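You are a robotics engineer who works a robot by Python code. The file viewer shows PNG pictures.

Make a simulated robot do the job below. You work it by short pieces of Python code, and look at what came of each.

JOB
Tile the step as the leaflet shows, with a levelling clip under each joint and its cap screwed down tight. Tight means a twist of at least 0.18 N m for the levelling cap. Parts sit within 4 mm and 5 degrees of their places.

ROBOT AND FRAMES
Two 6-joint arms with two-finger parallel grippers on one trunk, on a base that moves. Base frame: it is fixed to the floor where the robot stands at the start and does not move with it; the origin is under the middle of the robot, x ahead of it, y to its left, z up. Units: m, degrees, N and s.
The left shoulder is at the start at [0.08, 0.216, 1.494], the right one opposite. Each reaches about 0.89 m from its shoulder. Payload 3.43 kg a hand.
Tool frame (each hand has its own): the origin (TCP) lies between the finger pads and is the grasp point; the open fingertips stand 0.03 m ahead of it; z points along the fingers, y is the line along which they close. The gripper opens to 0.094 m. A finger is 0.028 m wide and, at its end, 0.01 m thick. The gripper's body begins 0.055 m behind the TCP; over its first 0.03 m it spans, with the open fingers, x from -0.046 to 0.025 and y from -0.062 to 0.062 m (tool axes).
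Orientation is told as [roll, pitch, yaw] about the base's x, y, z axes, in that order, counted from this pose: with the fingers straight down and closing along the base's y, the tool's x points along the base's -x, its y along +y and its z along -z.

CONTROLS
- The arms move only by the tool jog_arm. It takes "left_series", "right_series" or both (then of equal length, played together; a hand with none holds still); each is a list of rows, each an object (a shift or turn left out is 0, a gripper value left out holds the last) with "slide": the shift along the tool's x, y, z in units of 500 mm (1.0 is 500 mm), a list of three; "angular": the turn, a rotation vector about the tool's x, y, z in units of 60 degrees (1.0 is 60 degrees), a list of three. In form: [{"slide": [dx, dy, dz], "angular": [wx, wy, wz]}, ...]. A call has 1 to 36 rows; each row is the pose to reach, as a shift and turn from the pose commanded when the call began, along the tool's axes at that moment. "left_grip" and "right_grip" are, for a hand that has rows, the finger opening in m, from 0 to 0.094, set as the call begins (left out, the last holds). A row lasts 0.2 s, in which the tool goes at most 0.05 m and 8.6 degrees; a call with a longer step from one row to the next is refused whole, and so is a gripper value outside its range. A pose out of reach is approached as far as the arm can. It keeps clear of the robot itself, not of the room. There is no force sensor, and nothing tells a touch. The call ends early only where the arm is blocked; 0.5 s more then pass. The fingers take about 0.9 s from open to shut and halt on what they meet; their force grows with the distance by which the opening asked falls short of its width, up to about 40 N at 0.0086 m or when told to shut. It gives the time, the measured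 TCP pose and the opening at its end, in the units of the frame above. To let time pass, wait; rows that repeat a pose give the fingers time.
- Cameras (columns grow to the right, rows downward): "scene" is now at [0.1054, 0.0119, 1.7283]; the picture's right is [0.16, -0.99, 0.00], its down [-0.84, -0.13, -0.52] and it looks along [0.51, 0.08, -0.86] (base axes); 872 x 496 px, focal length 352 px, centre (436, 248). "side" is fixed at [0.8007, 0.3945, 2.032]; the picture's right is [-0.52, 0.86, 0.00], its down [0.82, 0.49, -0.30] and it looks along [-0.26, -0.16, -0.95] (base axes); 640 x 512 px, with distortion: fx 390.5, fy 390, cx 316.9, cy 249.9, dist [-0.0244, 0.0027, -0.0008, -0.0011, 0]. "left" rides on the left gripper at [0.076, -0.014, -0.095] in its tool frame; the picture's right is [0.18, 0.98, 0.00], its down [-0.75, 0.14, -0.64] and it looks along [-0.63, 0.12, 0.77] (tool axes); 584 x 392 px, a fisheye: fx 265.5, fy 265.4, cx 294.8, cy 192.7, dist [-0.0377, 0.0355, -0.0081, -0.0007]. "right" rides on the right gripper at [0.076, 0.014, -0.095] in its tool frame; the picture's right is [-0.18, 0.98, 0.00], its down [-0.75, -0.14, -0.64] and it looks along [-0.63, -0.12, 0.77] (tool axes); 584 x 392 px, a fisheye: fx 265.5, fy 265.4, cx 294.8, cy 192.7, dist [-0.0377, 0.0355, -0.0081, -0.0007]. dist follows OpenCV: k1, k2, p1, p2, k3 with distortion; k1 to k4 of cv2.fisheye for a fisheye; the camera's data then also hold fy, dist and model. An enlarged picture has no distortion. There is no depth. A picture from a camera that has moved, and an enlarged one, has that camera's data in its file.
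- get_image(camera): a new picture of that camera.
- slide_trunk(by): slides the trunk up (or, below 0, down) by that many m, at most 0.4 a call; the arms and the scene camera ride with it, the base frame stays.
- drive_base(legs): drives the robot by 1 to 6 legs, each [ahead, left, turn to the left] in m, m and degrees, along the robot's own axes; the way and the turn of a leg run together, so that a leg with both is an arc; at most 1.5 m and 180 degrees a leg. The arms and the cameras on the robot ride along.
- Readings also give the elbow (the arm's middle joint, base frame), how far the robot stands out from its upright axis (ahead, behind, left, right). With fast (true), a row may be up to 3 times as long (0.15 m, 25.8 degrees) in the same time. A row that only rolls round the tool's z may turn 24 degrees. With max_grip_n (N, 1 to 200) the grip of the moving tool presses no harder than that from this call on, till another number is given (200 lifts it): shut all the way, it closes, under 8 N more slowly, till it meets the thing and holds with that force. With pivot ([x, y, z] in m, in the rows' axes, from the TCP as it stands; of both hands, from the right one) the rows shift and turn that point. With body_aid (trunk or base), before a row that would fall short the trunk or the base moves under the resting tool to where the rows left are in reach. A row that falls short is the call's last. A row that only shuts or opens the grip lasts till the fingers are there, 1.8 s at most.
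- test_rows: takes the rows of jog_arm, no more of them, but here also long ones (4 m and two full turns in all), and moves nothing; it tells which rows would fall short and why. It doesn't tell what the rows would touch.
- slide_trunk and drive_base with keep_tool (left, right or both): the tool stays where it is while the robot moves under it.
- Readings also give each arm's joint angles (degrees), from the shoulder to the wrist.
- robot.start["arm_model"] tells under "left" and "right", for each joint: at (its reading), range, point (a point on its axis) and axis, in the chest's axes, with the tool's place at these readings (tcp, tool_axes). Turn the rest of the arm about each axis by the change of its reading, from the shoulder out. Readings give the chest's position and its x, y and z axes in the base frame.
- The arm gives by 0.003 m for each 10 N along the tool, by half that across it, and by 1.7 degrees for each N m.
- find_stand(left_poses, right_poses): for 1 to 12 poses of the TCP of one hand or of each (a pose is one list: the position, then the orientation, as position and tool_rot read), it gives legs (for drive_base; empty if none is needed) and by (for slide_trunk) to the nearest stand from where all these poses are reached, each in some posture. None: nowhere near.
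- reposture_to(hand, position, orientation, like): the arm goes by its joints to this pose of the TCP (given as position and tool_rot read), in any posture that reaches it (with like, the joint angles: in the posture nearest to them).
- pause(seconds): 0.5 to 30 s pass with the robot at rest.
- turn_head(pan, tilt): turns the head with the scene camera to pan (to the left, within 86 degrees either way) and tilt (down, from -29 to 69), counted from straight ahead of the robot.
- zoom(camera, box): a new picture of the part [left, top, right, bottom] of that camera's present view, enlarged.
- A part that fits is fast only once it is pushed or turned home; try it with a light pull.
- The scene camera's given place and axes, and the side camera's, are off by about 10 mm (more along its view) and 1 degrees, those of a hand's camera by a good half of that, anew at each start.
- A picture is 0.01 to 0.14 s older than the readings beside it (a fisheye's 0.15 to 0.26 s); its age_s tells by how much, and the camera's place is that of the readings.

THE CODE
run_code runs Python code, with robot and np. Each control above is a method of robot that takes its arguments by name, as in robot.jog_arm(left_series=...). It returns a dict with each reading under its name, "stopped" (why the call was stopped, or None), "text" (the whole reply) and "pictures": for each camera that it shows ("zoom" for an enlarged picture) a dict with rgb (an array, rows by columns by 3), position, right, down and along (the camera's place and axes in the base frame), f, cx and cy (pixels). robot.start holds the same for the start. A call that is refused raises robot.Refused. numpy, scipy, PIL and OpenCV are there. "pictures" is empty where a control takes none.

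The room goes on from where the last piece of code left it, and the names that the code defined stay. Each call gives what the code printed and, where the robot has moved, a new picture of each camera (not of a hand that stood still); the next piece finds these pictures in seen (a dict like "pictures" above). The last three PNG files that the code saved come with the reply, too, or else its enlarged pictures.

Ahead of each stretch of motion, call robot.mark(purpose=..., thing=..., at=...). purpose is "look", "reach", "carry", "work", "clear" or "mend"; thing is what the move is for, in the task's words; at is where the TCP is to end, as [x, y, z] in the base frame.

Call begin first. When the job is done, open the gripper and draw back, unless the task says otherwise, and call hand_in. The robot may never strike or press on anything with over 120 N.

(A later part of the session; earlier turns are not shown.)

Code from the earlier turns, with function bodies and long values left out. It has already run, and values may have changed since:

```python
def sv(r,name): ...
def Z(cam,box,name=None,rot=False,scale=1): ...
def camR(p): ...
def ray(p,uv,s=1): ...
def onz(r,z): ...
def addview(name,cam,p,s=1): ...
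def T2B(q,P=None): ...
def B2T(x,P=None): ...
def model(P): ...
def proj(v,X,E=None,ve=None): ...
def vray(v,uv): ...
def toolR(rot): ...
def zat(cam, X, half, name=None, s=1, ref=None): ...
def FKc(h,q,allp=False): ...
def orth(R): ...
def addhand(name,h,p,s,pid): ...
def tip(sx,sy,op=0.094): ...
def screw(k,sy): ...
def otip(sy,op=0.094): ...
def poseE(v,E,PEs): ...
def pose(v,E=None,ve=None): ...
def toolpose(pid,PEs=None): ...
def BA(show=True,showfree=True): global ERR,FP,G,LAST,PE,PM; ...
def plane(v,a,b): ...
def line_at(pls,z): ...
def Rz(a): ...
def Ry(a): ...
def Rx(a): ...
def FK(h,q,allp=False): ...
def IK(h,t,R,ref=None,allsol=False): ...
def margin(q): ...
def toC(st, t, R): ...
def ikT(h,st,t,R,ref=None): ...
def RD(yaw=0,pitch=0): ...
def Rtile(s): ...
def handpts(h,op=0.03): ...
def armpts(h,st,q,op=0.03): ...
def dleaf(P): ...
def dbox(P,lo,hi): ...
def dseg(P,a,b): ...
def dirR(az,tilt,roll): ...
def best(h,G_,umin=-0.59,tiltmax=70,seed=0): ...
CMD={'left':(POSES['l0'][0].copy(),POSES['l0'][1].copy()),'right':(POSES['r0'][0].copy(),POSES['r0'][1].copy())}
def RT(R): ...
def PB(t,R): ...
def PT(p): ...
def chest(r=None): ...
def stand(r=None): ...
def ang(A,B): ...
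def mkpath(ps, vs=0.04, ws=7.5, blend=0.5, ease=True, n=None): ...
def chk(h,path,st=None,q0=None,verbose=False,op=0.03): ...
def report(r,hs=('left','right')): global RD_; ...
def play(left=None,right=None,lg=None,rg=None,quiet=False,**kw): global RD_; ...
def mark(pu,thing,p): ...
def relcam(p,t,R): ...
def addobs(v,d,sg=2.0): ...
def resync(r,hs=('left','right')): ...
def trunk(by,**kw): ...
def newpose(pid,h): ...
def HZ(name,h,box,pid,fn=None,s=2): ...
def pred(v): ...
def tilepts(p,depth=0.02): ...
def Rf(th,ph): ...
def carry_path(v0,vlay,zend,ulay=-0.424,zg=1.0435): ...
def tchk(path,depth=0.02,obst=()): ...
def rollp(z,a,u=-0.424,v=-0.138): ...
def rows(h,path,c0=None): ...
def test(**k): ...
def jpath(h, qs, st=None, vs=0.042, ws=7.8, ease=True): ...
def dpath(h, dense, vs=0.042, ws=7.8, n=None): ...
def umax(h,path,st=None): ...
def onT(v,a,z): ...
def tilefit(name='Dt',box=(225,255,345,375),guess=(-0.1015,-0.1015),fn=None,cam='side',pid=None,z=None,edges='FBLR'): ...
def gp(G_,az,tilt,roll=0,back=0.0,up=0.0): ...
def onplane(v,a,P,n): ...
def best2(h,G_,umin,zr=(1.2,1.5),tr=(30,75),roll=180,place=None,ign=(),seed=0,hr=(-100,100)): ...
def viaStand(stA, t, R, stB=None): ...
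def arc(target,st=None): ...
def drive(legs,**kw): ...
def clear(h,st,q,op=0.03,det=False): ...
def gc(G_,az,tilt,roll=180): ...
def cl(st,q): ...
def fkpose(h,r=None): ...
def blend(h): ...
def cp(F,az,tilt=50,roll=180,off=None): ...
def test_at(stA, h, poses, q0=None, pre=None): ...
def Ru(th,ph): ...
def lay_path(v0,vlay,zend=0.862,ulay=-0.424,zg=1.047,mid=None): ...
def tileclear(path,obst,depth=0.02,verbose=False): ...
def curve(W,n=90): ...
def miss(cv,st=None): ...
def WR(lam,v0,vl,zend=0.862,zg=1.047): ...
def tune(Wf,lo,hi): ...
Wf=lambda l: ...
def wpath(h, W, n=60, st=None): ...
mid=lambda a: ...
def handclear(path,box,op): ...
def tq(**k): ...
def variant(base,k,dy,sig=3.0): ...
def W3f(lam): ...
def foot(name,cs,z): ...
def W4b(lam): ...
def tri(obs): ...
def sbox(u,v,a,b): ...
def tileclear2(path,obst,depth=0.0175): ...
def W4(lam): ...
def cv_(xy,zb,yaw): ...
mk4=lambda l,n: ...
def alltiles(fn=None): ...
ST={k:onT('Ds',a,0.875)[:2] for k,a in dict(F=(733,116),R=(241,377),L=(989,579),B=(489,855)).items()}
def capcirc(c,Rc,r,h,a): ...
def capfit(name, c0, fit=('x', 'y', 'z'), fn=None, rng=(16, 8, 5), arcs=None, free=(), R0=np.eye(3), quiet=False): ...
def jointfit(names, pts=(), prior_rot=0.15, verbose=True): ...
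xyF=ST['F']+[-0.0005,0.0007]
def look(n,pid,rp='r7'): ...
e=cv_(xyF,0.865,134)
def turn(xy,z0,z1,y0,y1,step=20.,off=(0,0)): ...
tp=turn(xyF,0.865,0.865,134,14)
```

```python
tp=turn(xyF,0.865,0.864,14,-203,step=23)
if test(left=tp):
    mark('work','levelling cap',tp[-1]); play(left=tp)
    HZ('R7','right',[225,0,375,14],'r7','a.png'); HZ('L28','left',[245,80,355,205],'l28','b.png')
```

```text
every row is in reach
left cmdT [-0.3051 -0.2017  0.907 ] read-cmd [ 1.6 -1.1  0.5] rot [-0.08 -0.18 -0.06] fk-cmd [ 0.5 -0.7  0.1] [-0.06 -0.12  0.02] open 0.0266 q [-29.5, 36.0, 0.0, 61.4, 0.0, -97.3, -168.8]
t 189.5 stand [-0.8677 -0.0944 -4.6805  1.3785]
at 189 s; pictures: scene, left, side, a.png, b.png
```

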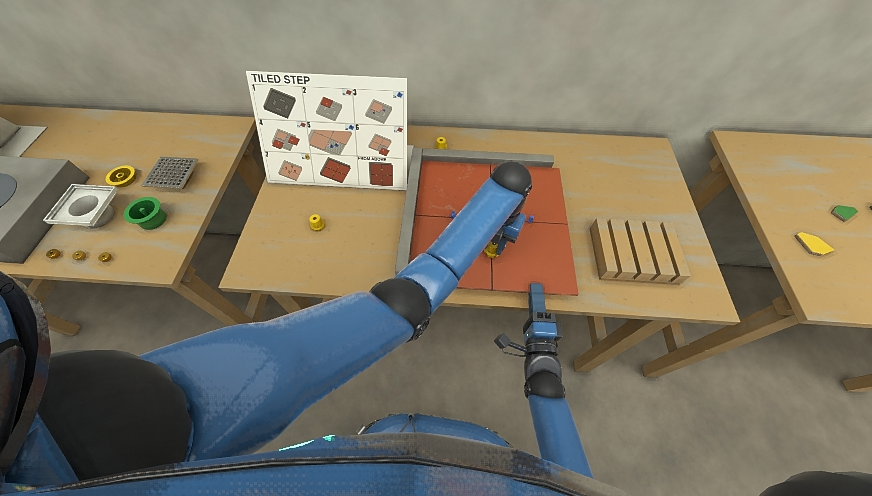

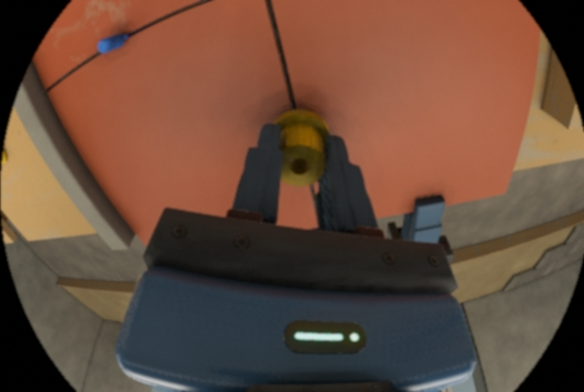

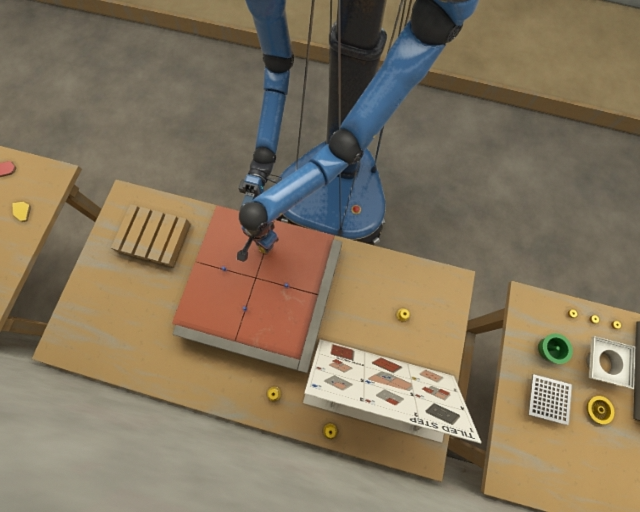

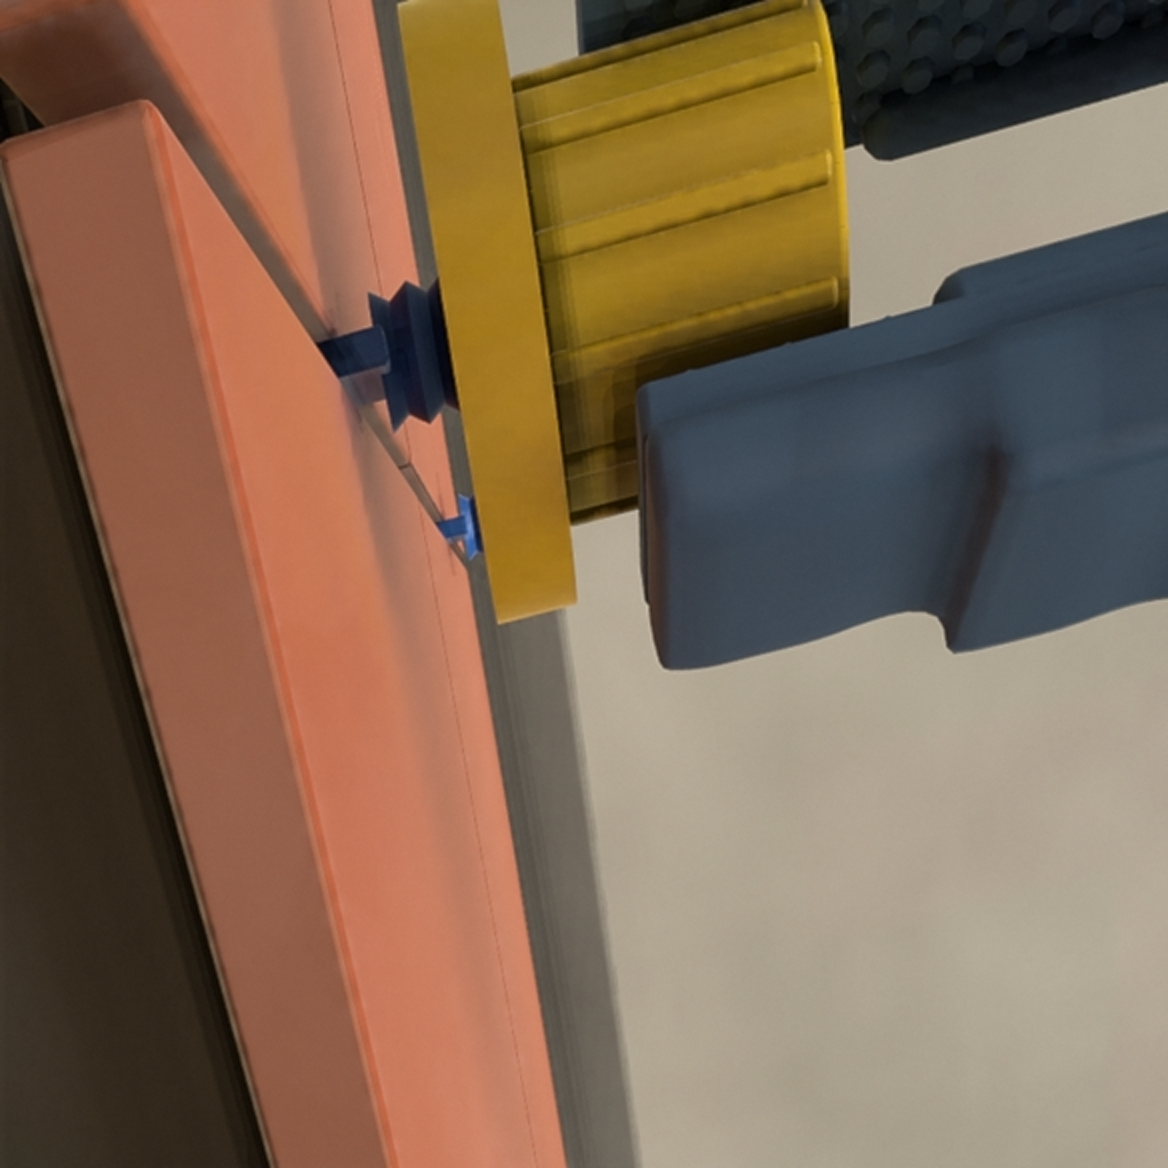

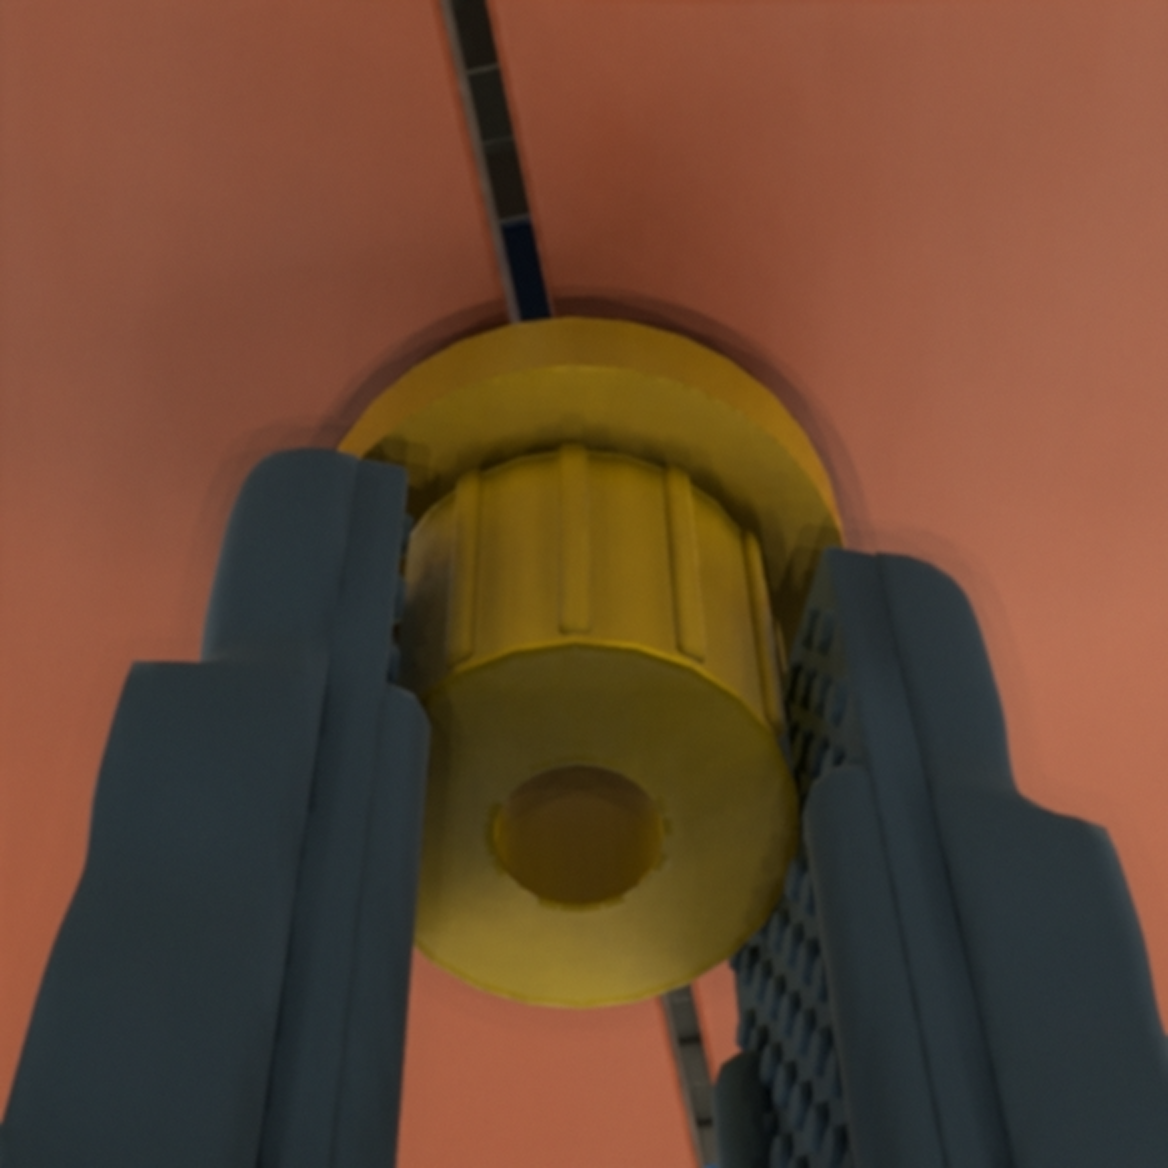

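```python
def stroke(h,xy,z0,z1,yA,yB,yend=None,F=15,op=0.038,zprev=None,ycur=None):
    # from the end of the last stroke (yaw yB): open, wind back to yA, shut, turn clockwise to yend
    yend=yB if yend is None else yend; ycur=yB if ycur is None else ycur
    g='lg' if h=='left' else 'rg'
    back=[CMD[h]]+turn(xy,z0 if zprev is None else zprev,z0,ycur,yA,step=23.5)
    mark('reach','levelling cap',back[-1]); r=play(**{h:back,g:op},quiet=True)
    if r.get('stopped'): return r
    fw=[CMD[h]]+turn(xy,z0,z1,yA,yend,step=23)
    mark('work','levelling cap',fw[-1]); return play(**{h:fw,g:0.0},max_grip_n=F)
r=stroke('left',xyF,0.864,0.8604,135,-203)
HZ('R7','right',[225,0,375,14],'r7','a.png'); HZ('L29','left',[245,80,355,205],'l29','b.png')
```

```text
left cmdT [-0.3051 -0.2017  0.9034] read-cmd [0.8 0.3 0.3] rot [ 0.01 -0.22 -0.16] fk-cmd [ 0.7 -1.5  0.1] [ 0.03 -0.16 -0.27] open 0.0268 q [-29.6, 36.1, 0.0, 60.6, -0.1, -96.6, -169.0]
t 198.9 stand [-0.8674 -0.0945 -4.6805  1.3785]
at 199 s; pictures: scene, left, side, a.png, b.png
```

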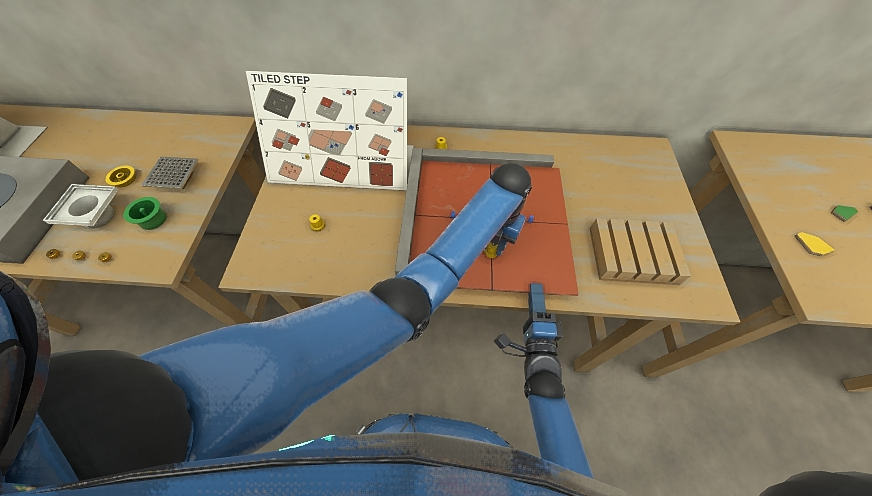

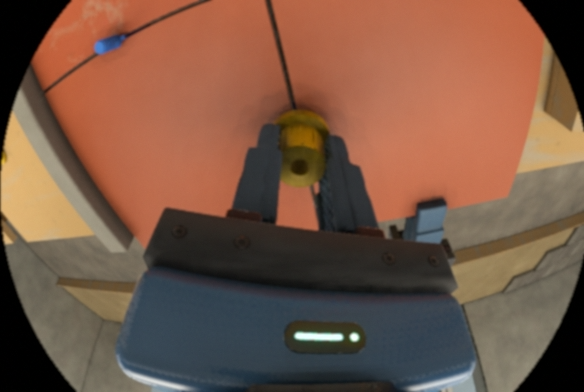

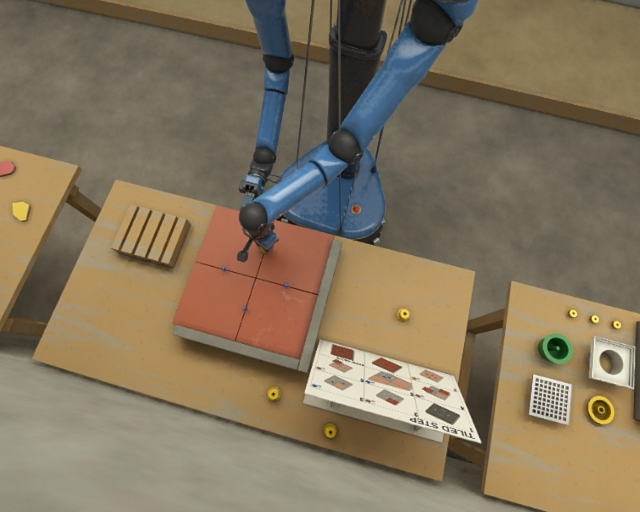

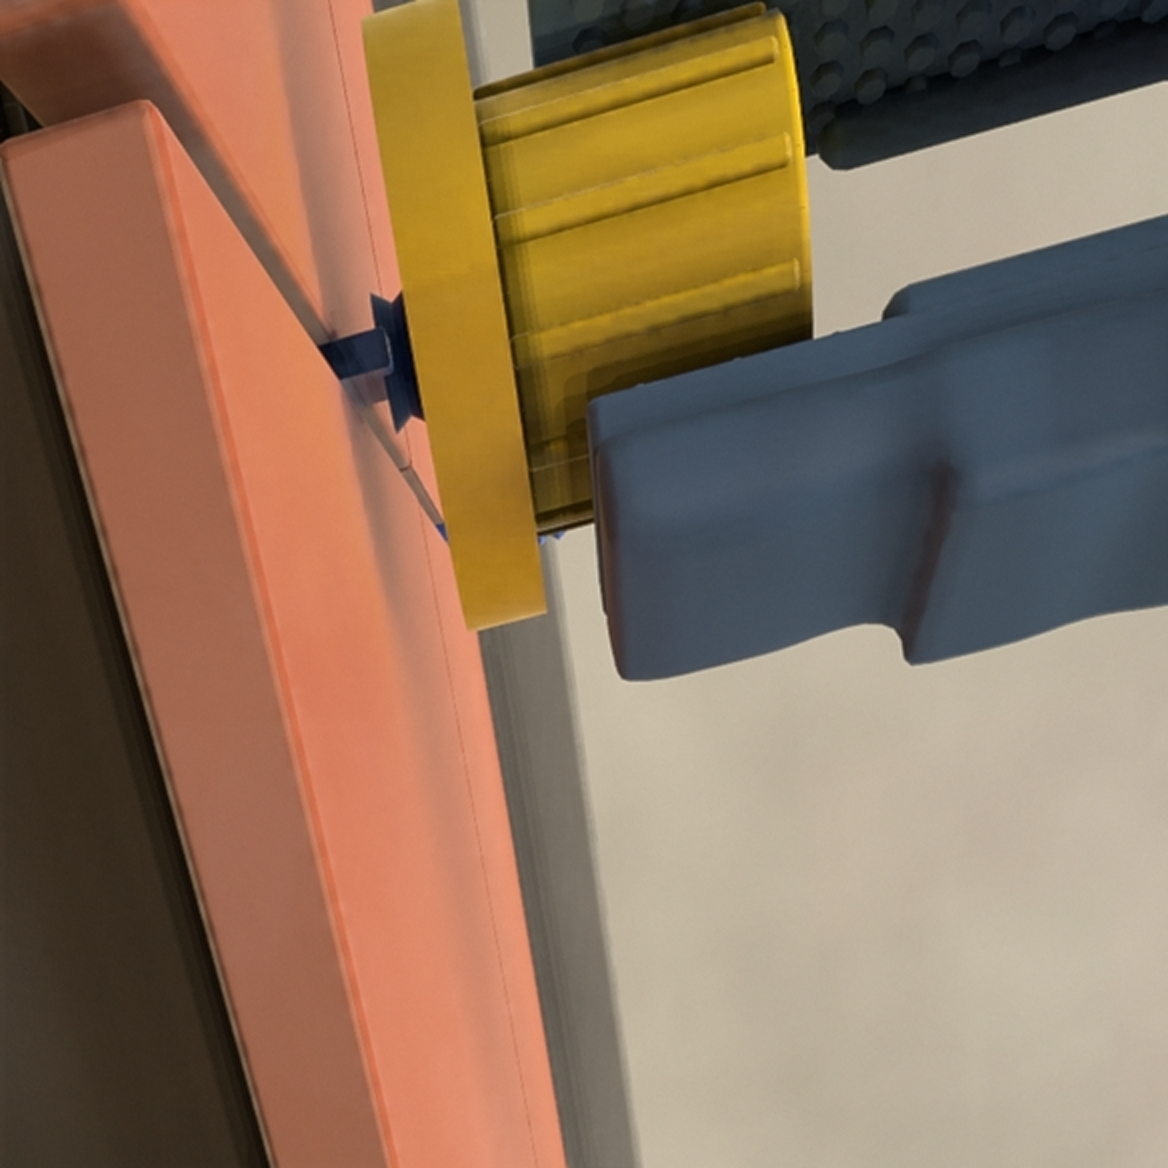

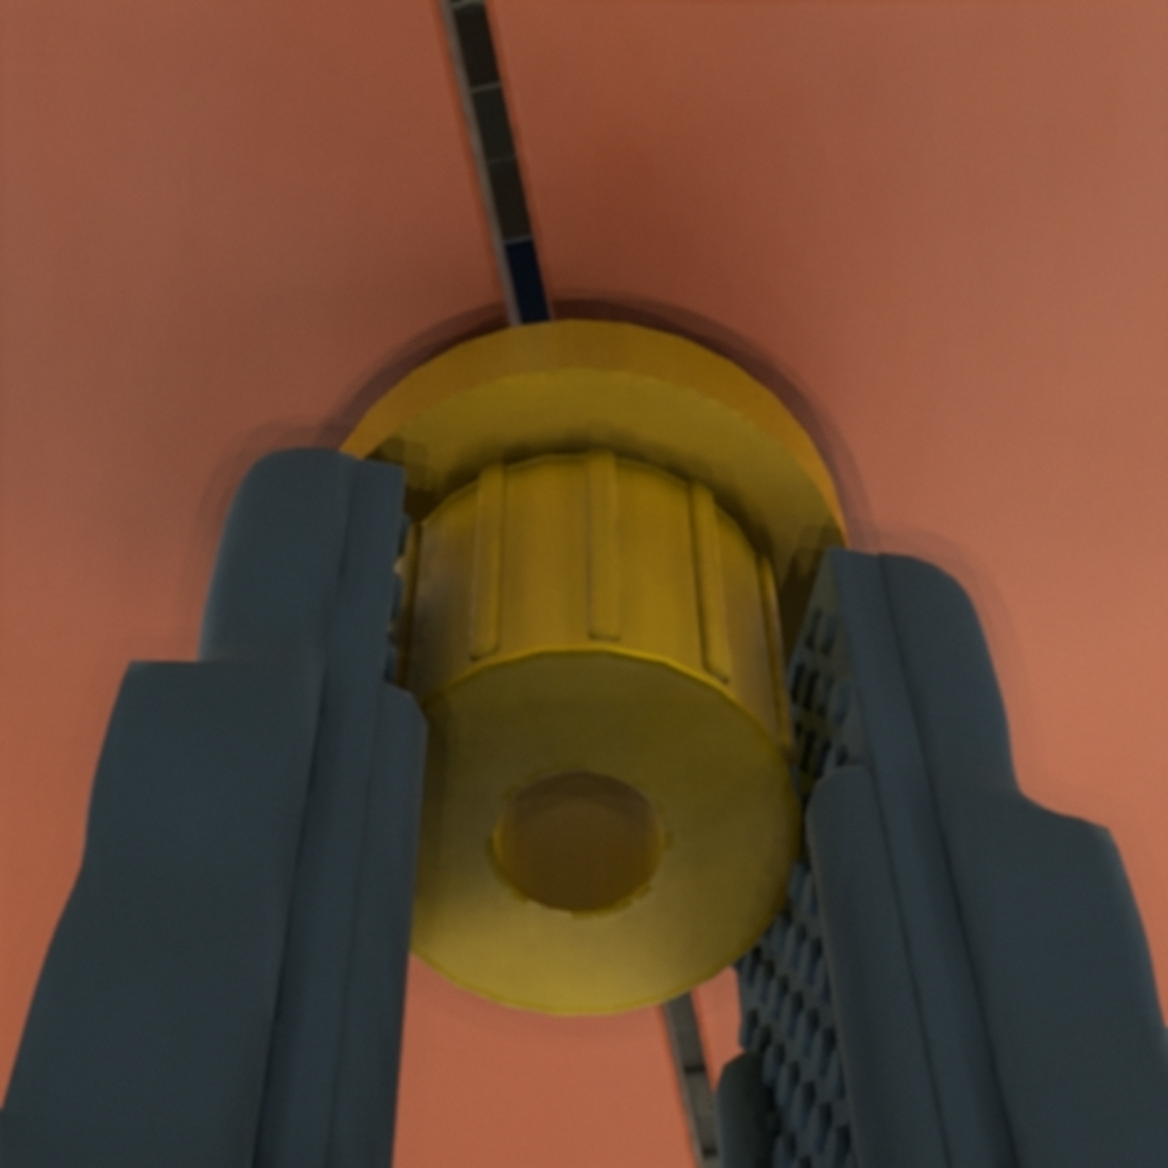

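```python
r=stroke('left',xyF,0.8604,0.857,135,-203)
HZ('R7','right',[225,0,375,14],'r7','a.png'); HZ('L30','left',[245,80,355,205],'l30','b.png')
```

```text
left cmdT [-0.3051 -0.2017  0.9   ] read-cmd [ 1.5 -1.2  0.3] rot [ 0.09 -0.04 -0.06] fk-cmd [ 0.6 -1.4 -0.4] [ 0.08 -0.09 -0.16] open 0.0262 q [-29.6, 36.2, 0.0, 59.7, -0.1, -95.9, -168.9]
t 208.1 stand [-0.8677 -0.0943 -4.6737  1.3786]
at 208 s; pictures: scene, left, side, a.png, b.png
```

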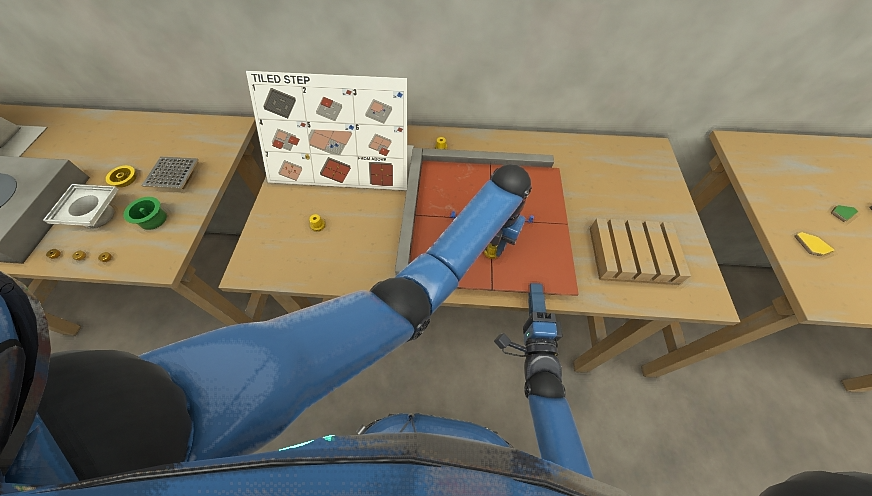

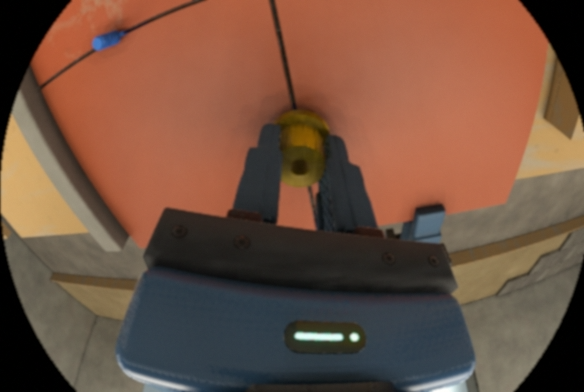

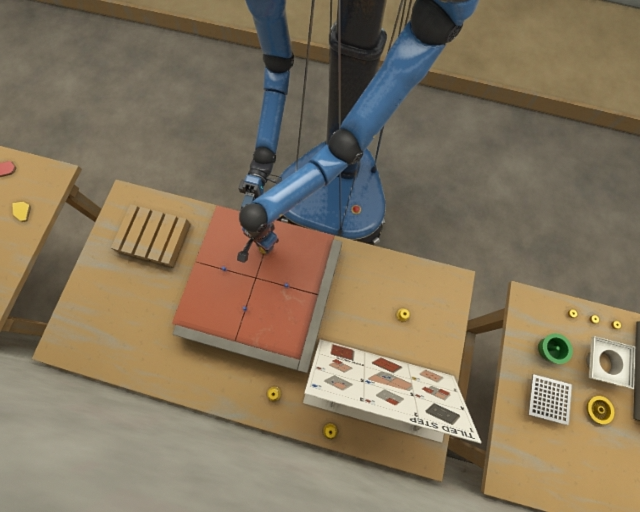

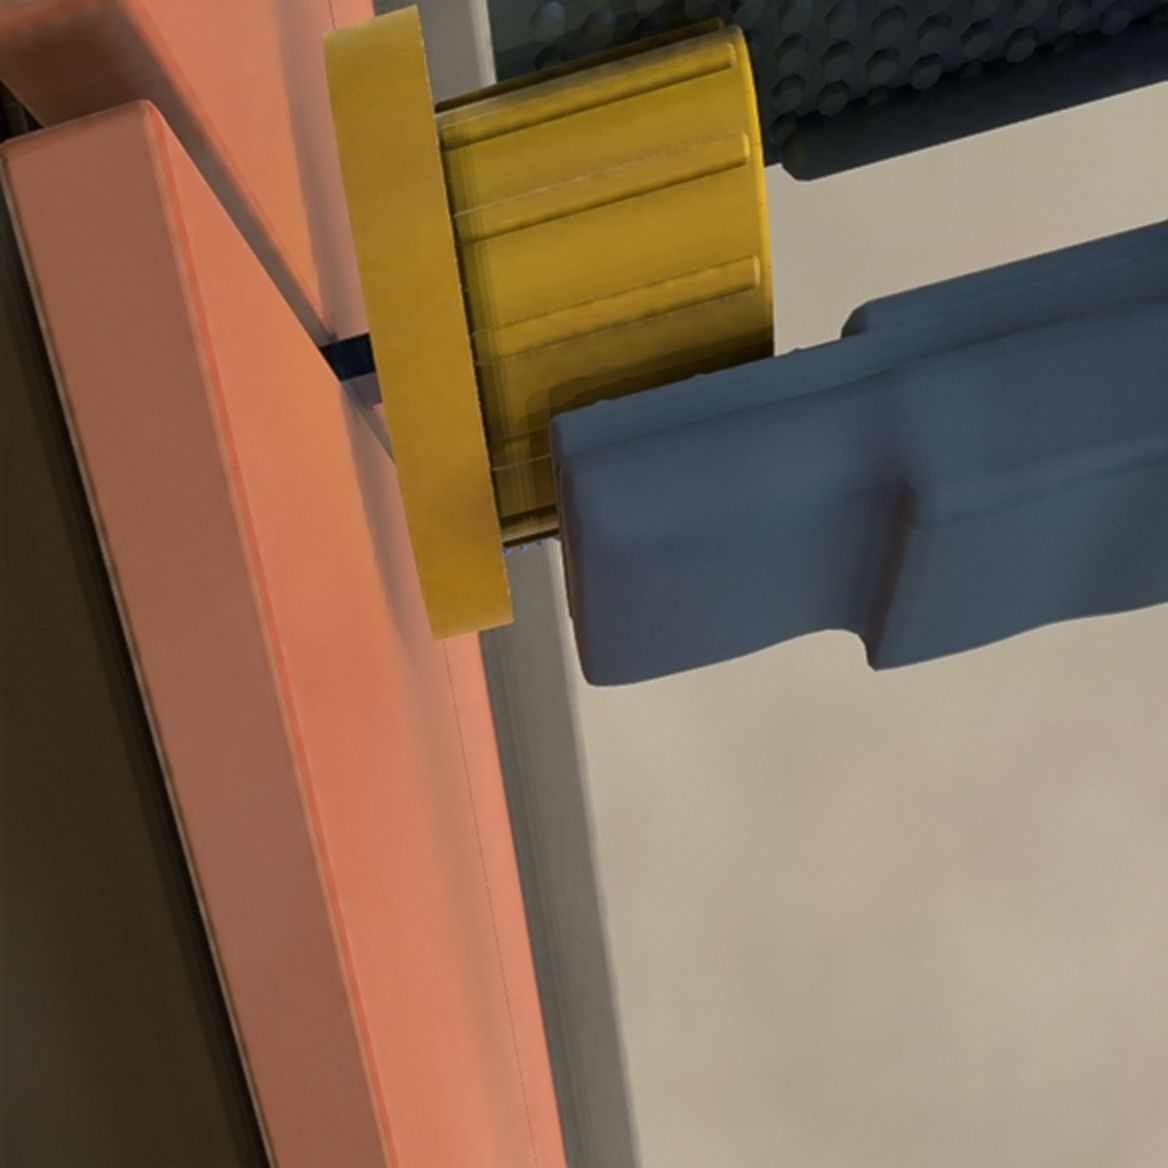

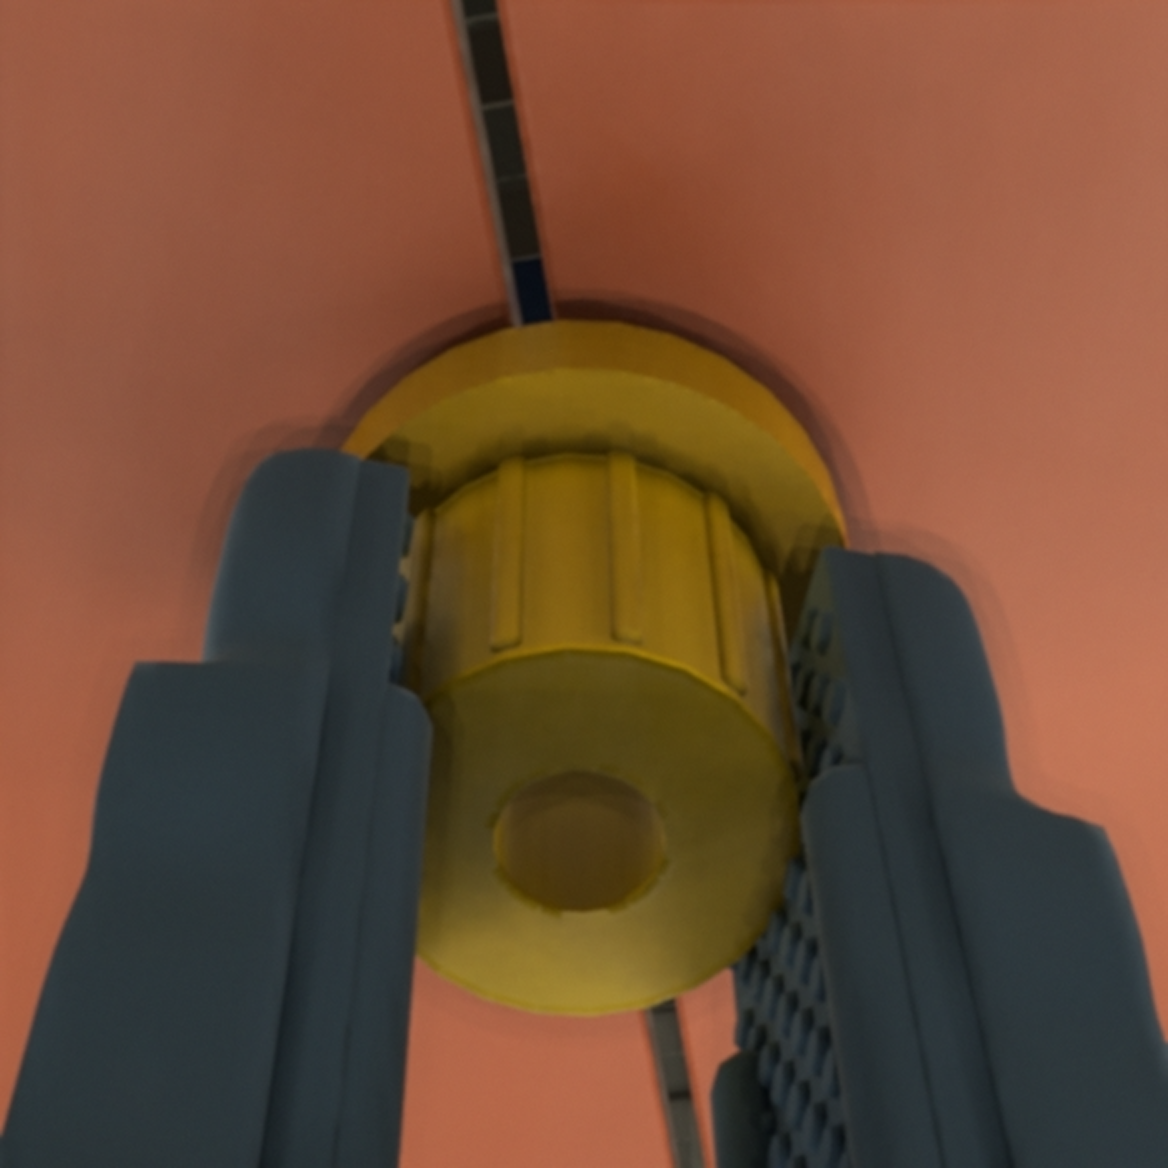

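```python
r=stroke('left',xyF,0.857,0.8546,135,-203,yend=-95)
HZ('R7','right',[225,0,375,14],'r7','a.png'); HZ('L31','left',[245,80,355,205],'l31','b.png')
```

```text
left cmdT [-0.3051 -0.2017  0.8976] read-cmd [ 1.1 -1.9 -1.3] rot [-0.32 -0.17 -0.36] fk-cmd [ 0.8 -1.5 -1.2] [-0.24 -0.23 -0.39] open 0.0271 q [-29.5, 36.0, 0.0, 59.5, 0.1, -95.2, -61.2]
t 216.5 stand [-0.8677 -0.0947 -4.6805  1.3785]
at 217 s; pictures: scene, left, side, a.png, b.png
```

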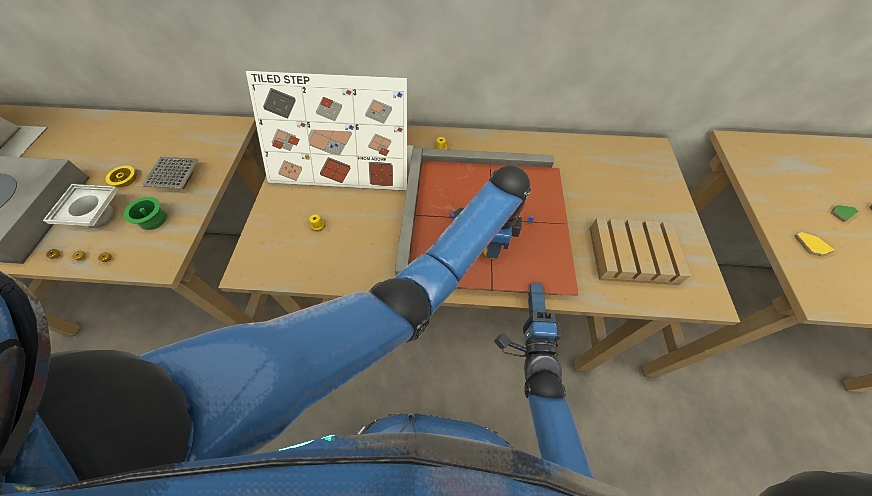

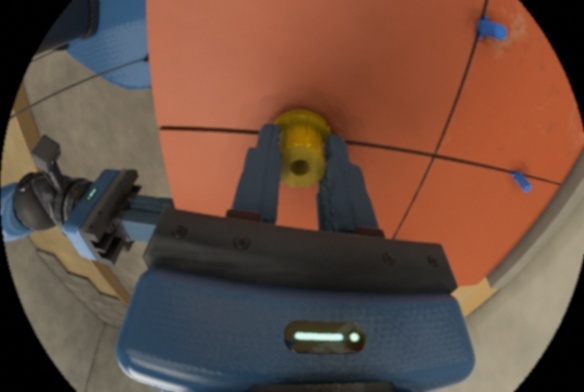

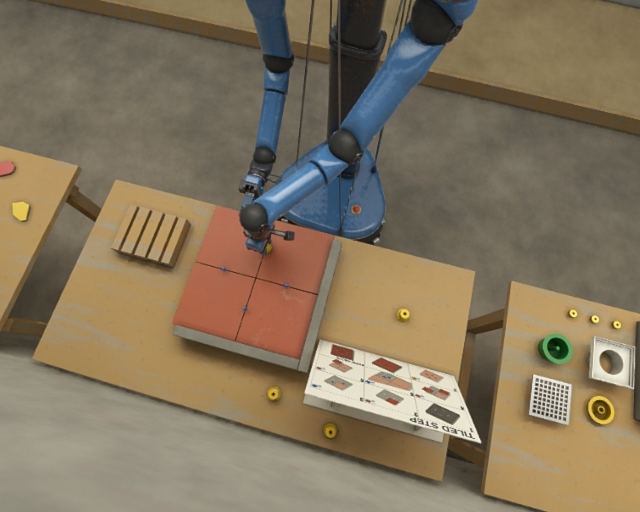

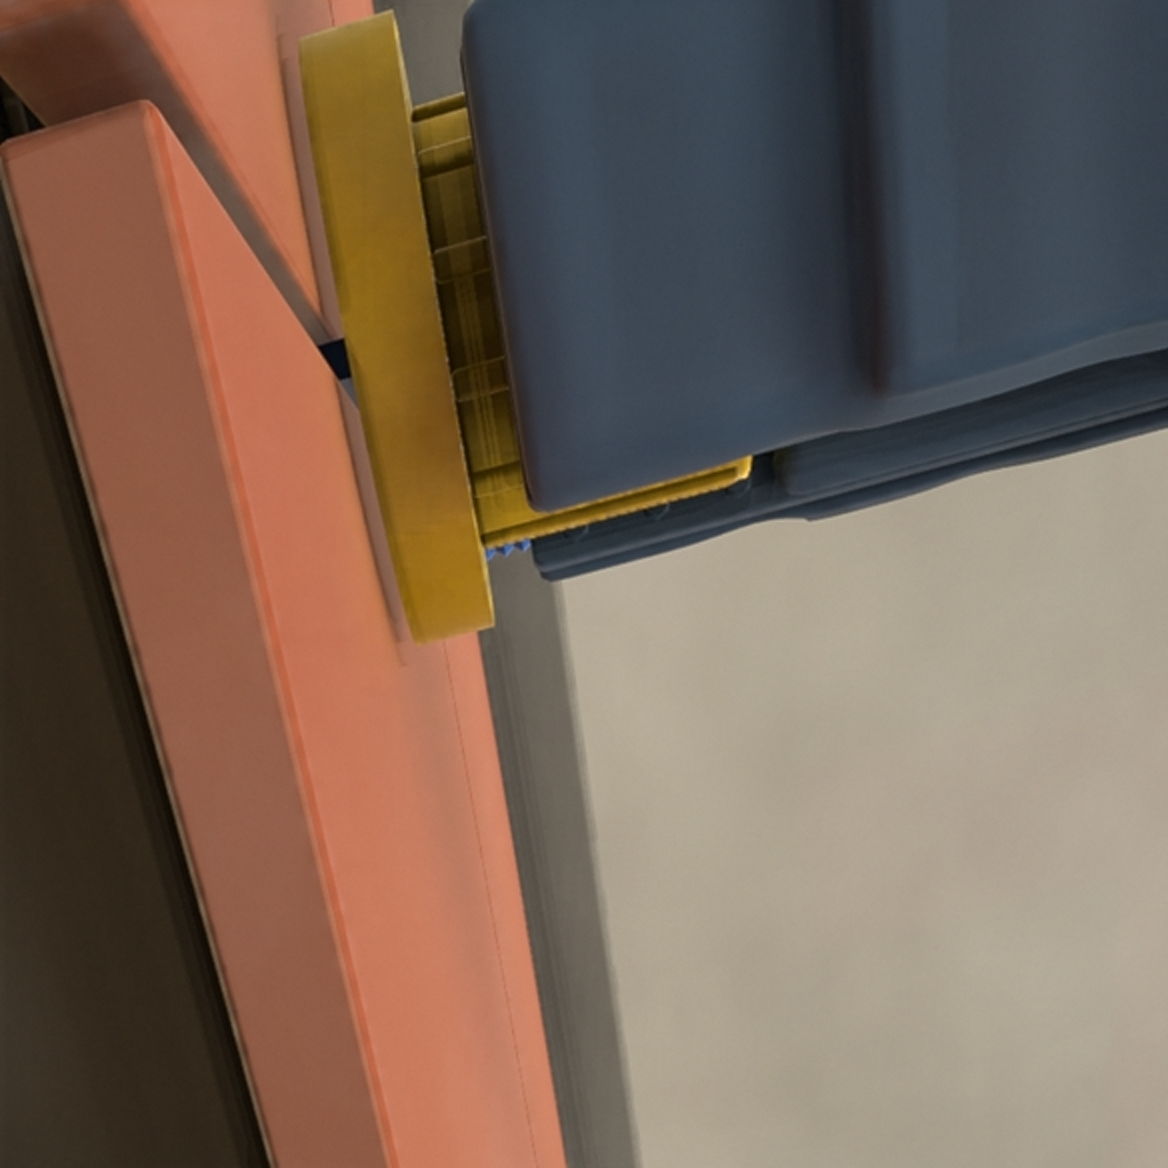

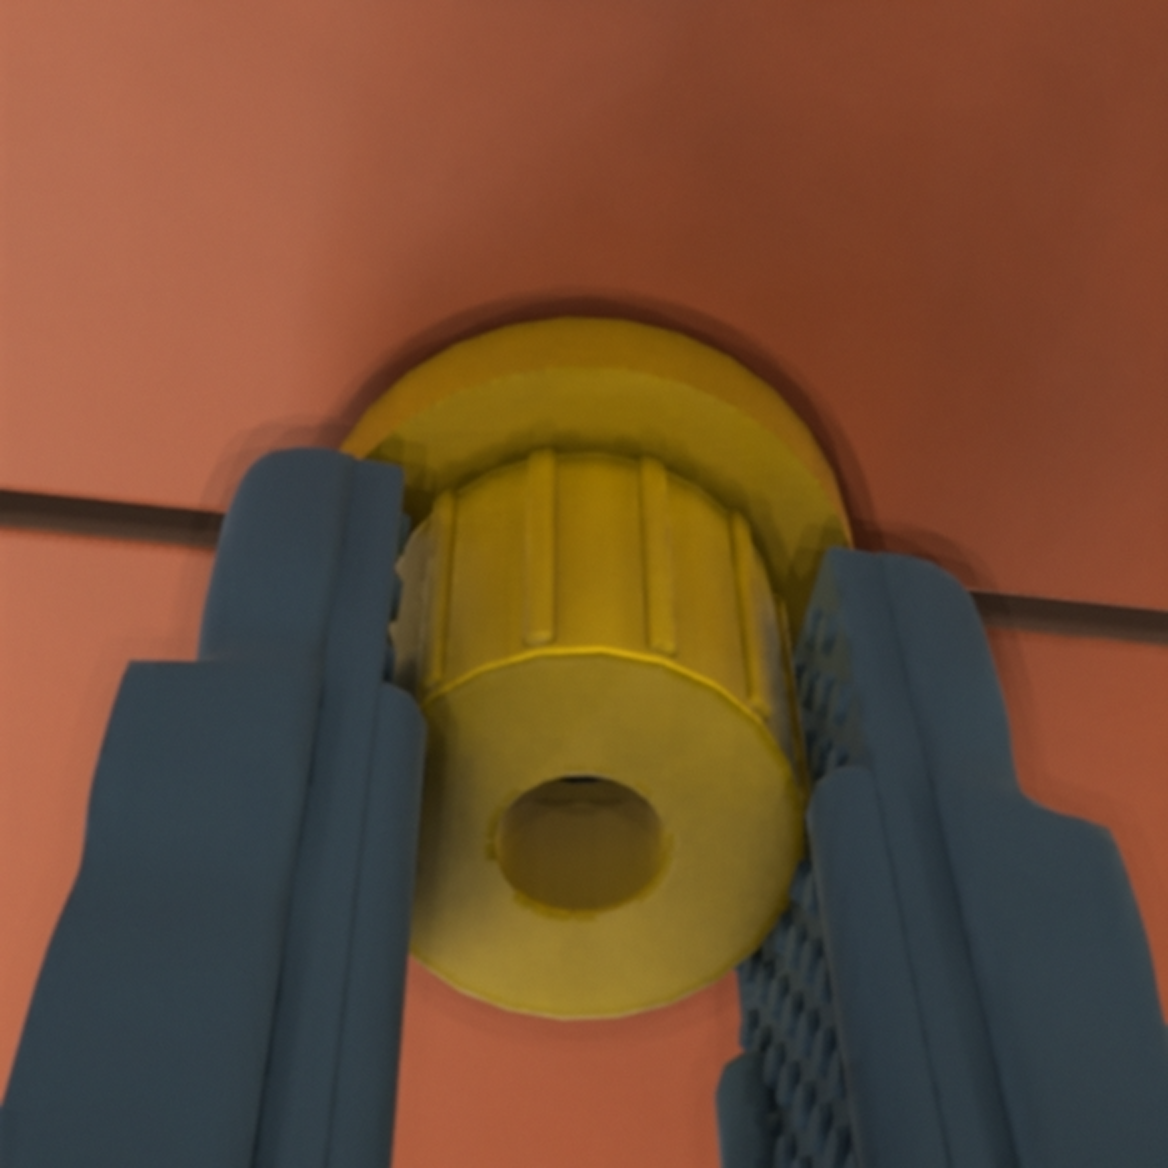

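```python
tp=turn(xyF,0.8546,0.8534,-95,-203,step=20)
mark('work','levelling cap',tp[-1]); play(left=tp)
HZ('R7','right',[225,0,375,14],'r7','a.png'); HZ('L32','left',[245,80,355,205],'l32','b.png')
```

```text
left cmdT [-0.3051 -0.2017  0.8964] read-cmd [ 0.8 -0.3 -0.3] rot [ 0.05 -0.13  0.04] fk-cmd [ 1.  -0.7 -0.2] [ 0.09 -0.1   0.03] open 0.0271 q [-29.5, 36.2, 0.0, 59.1, -0.1, -95.3, -168.8]
t 218.3 stand [-0.8678 -0.0945 -4.6793  1.3785]
at 218 s; pictures: scene, left, side, a.png, b.png
```

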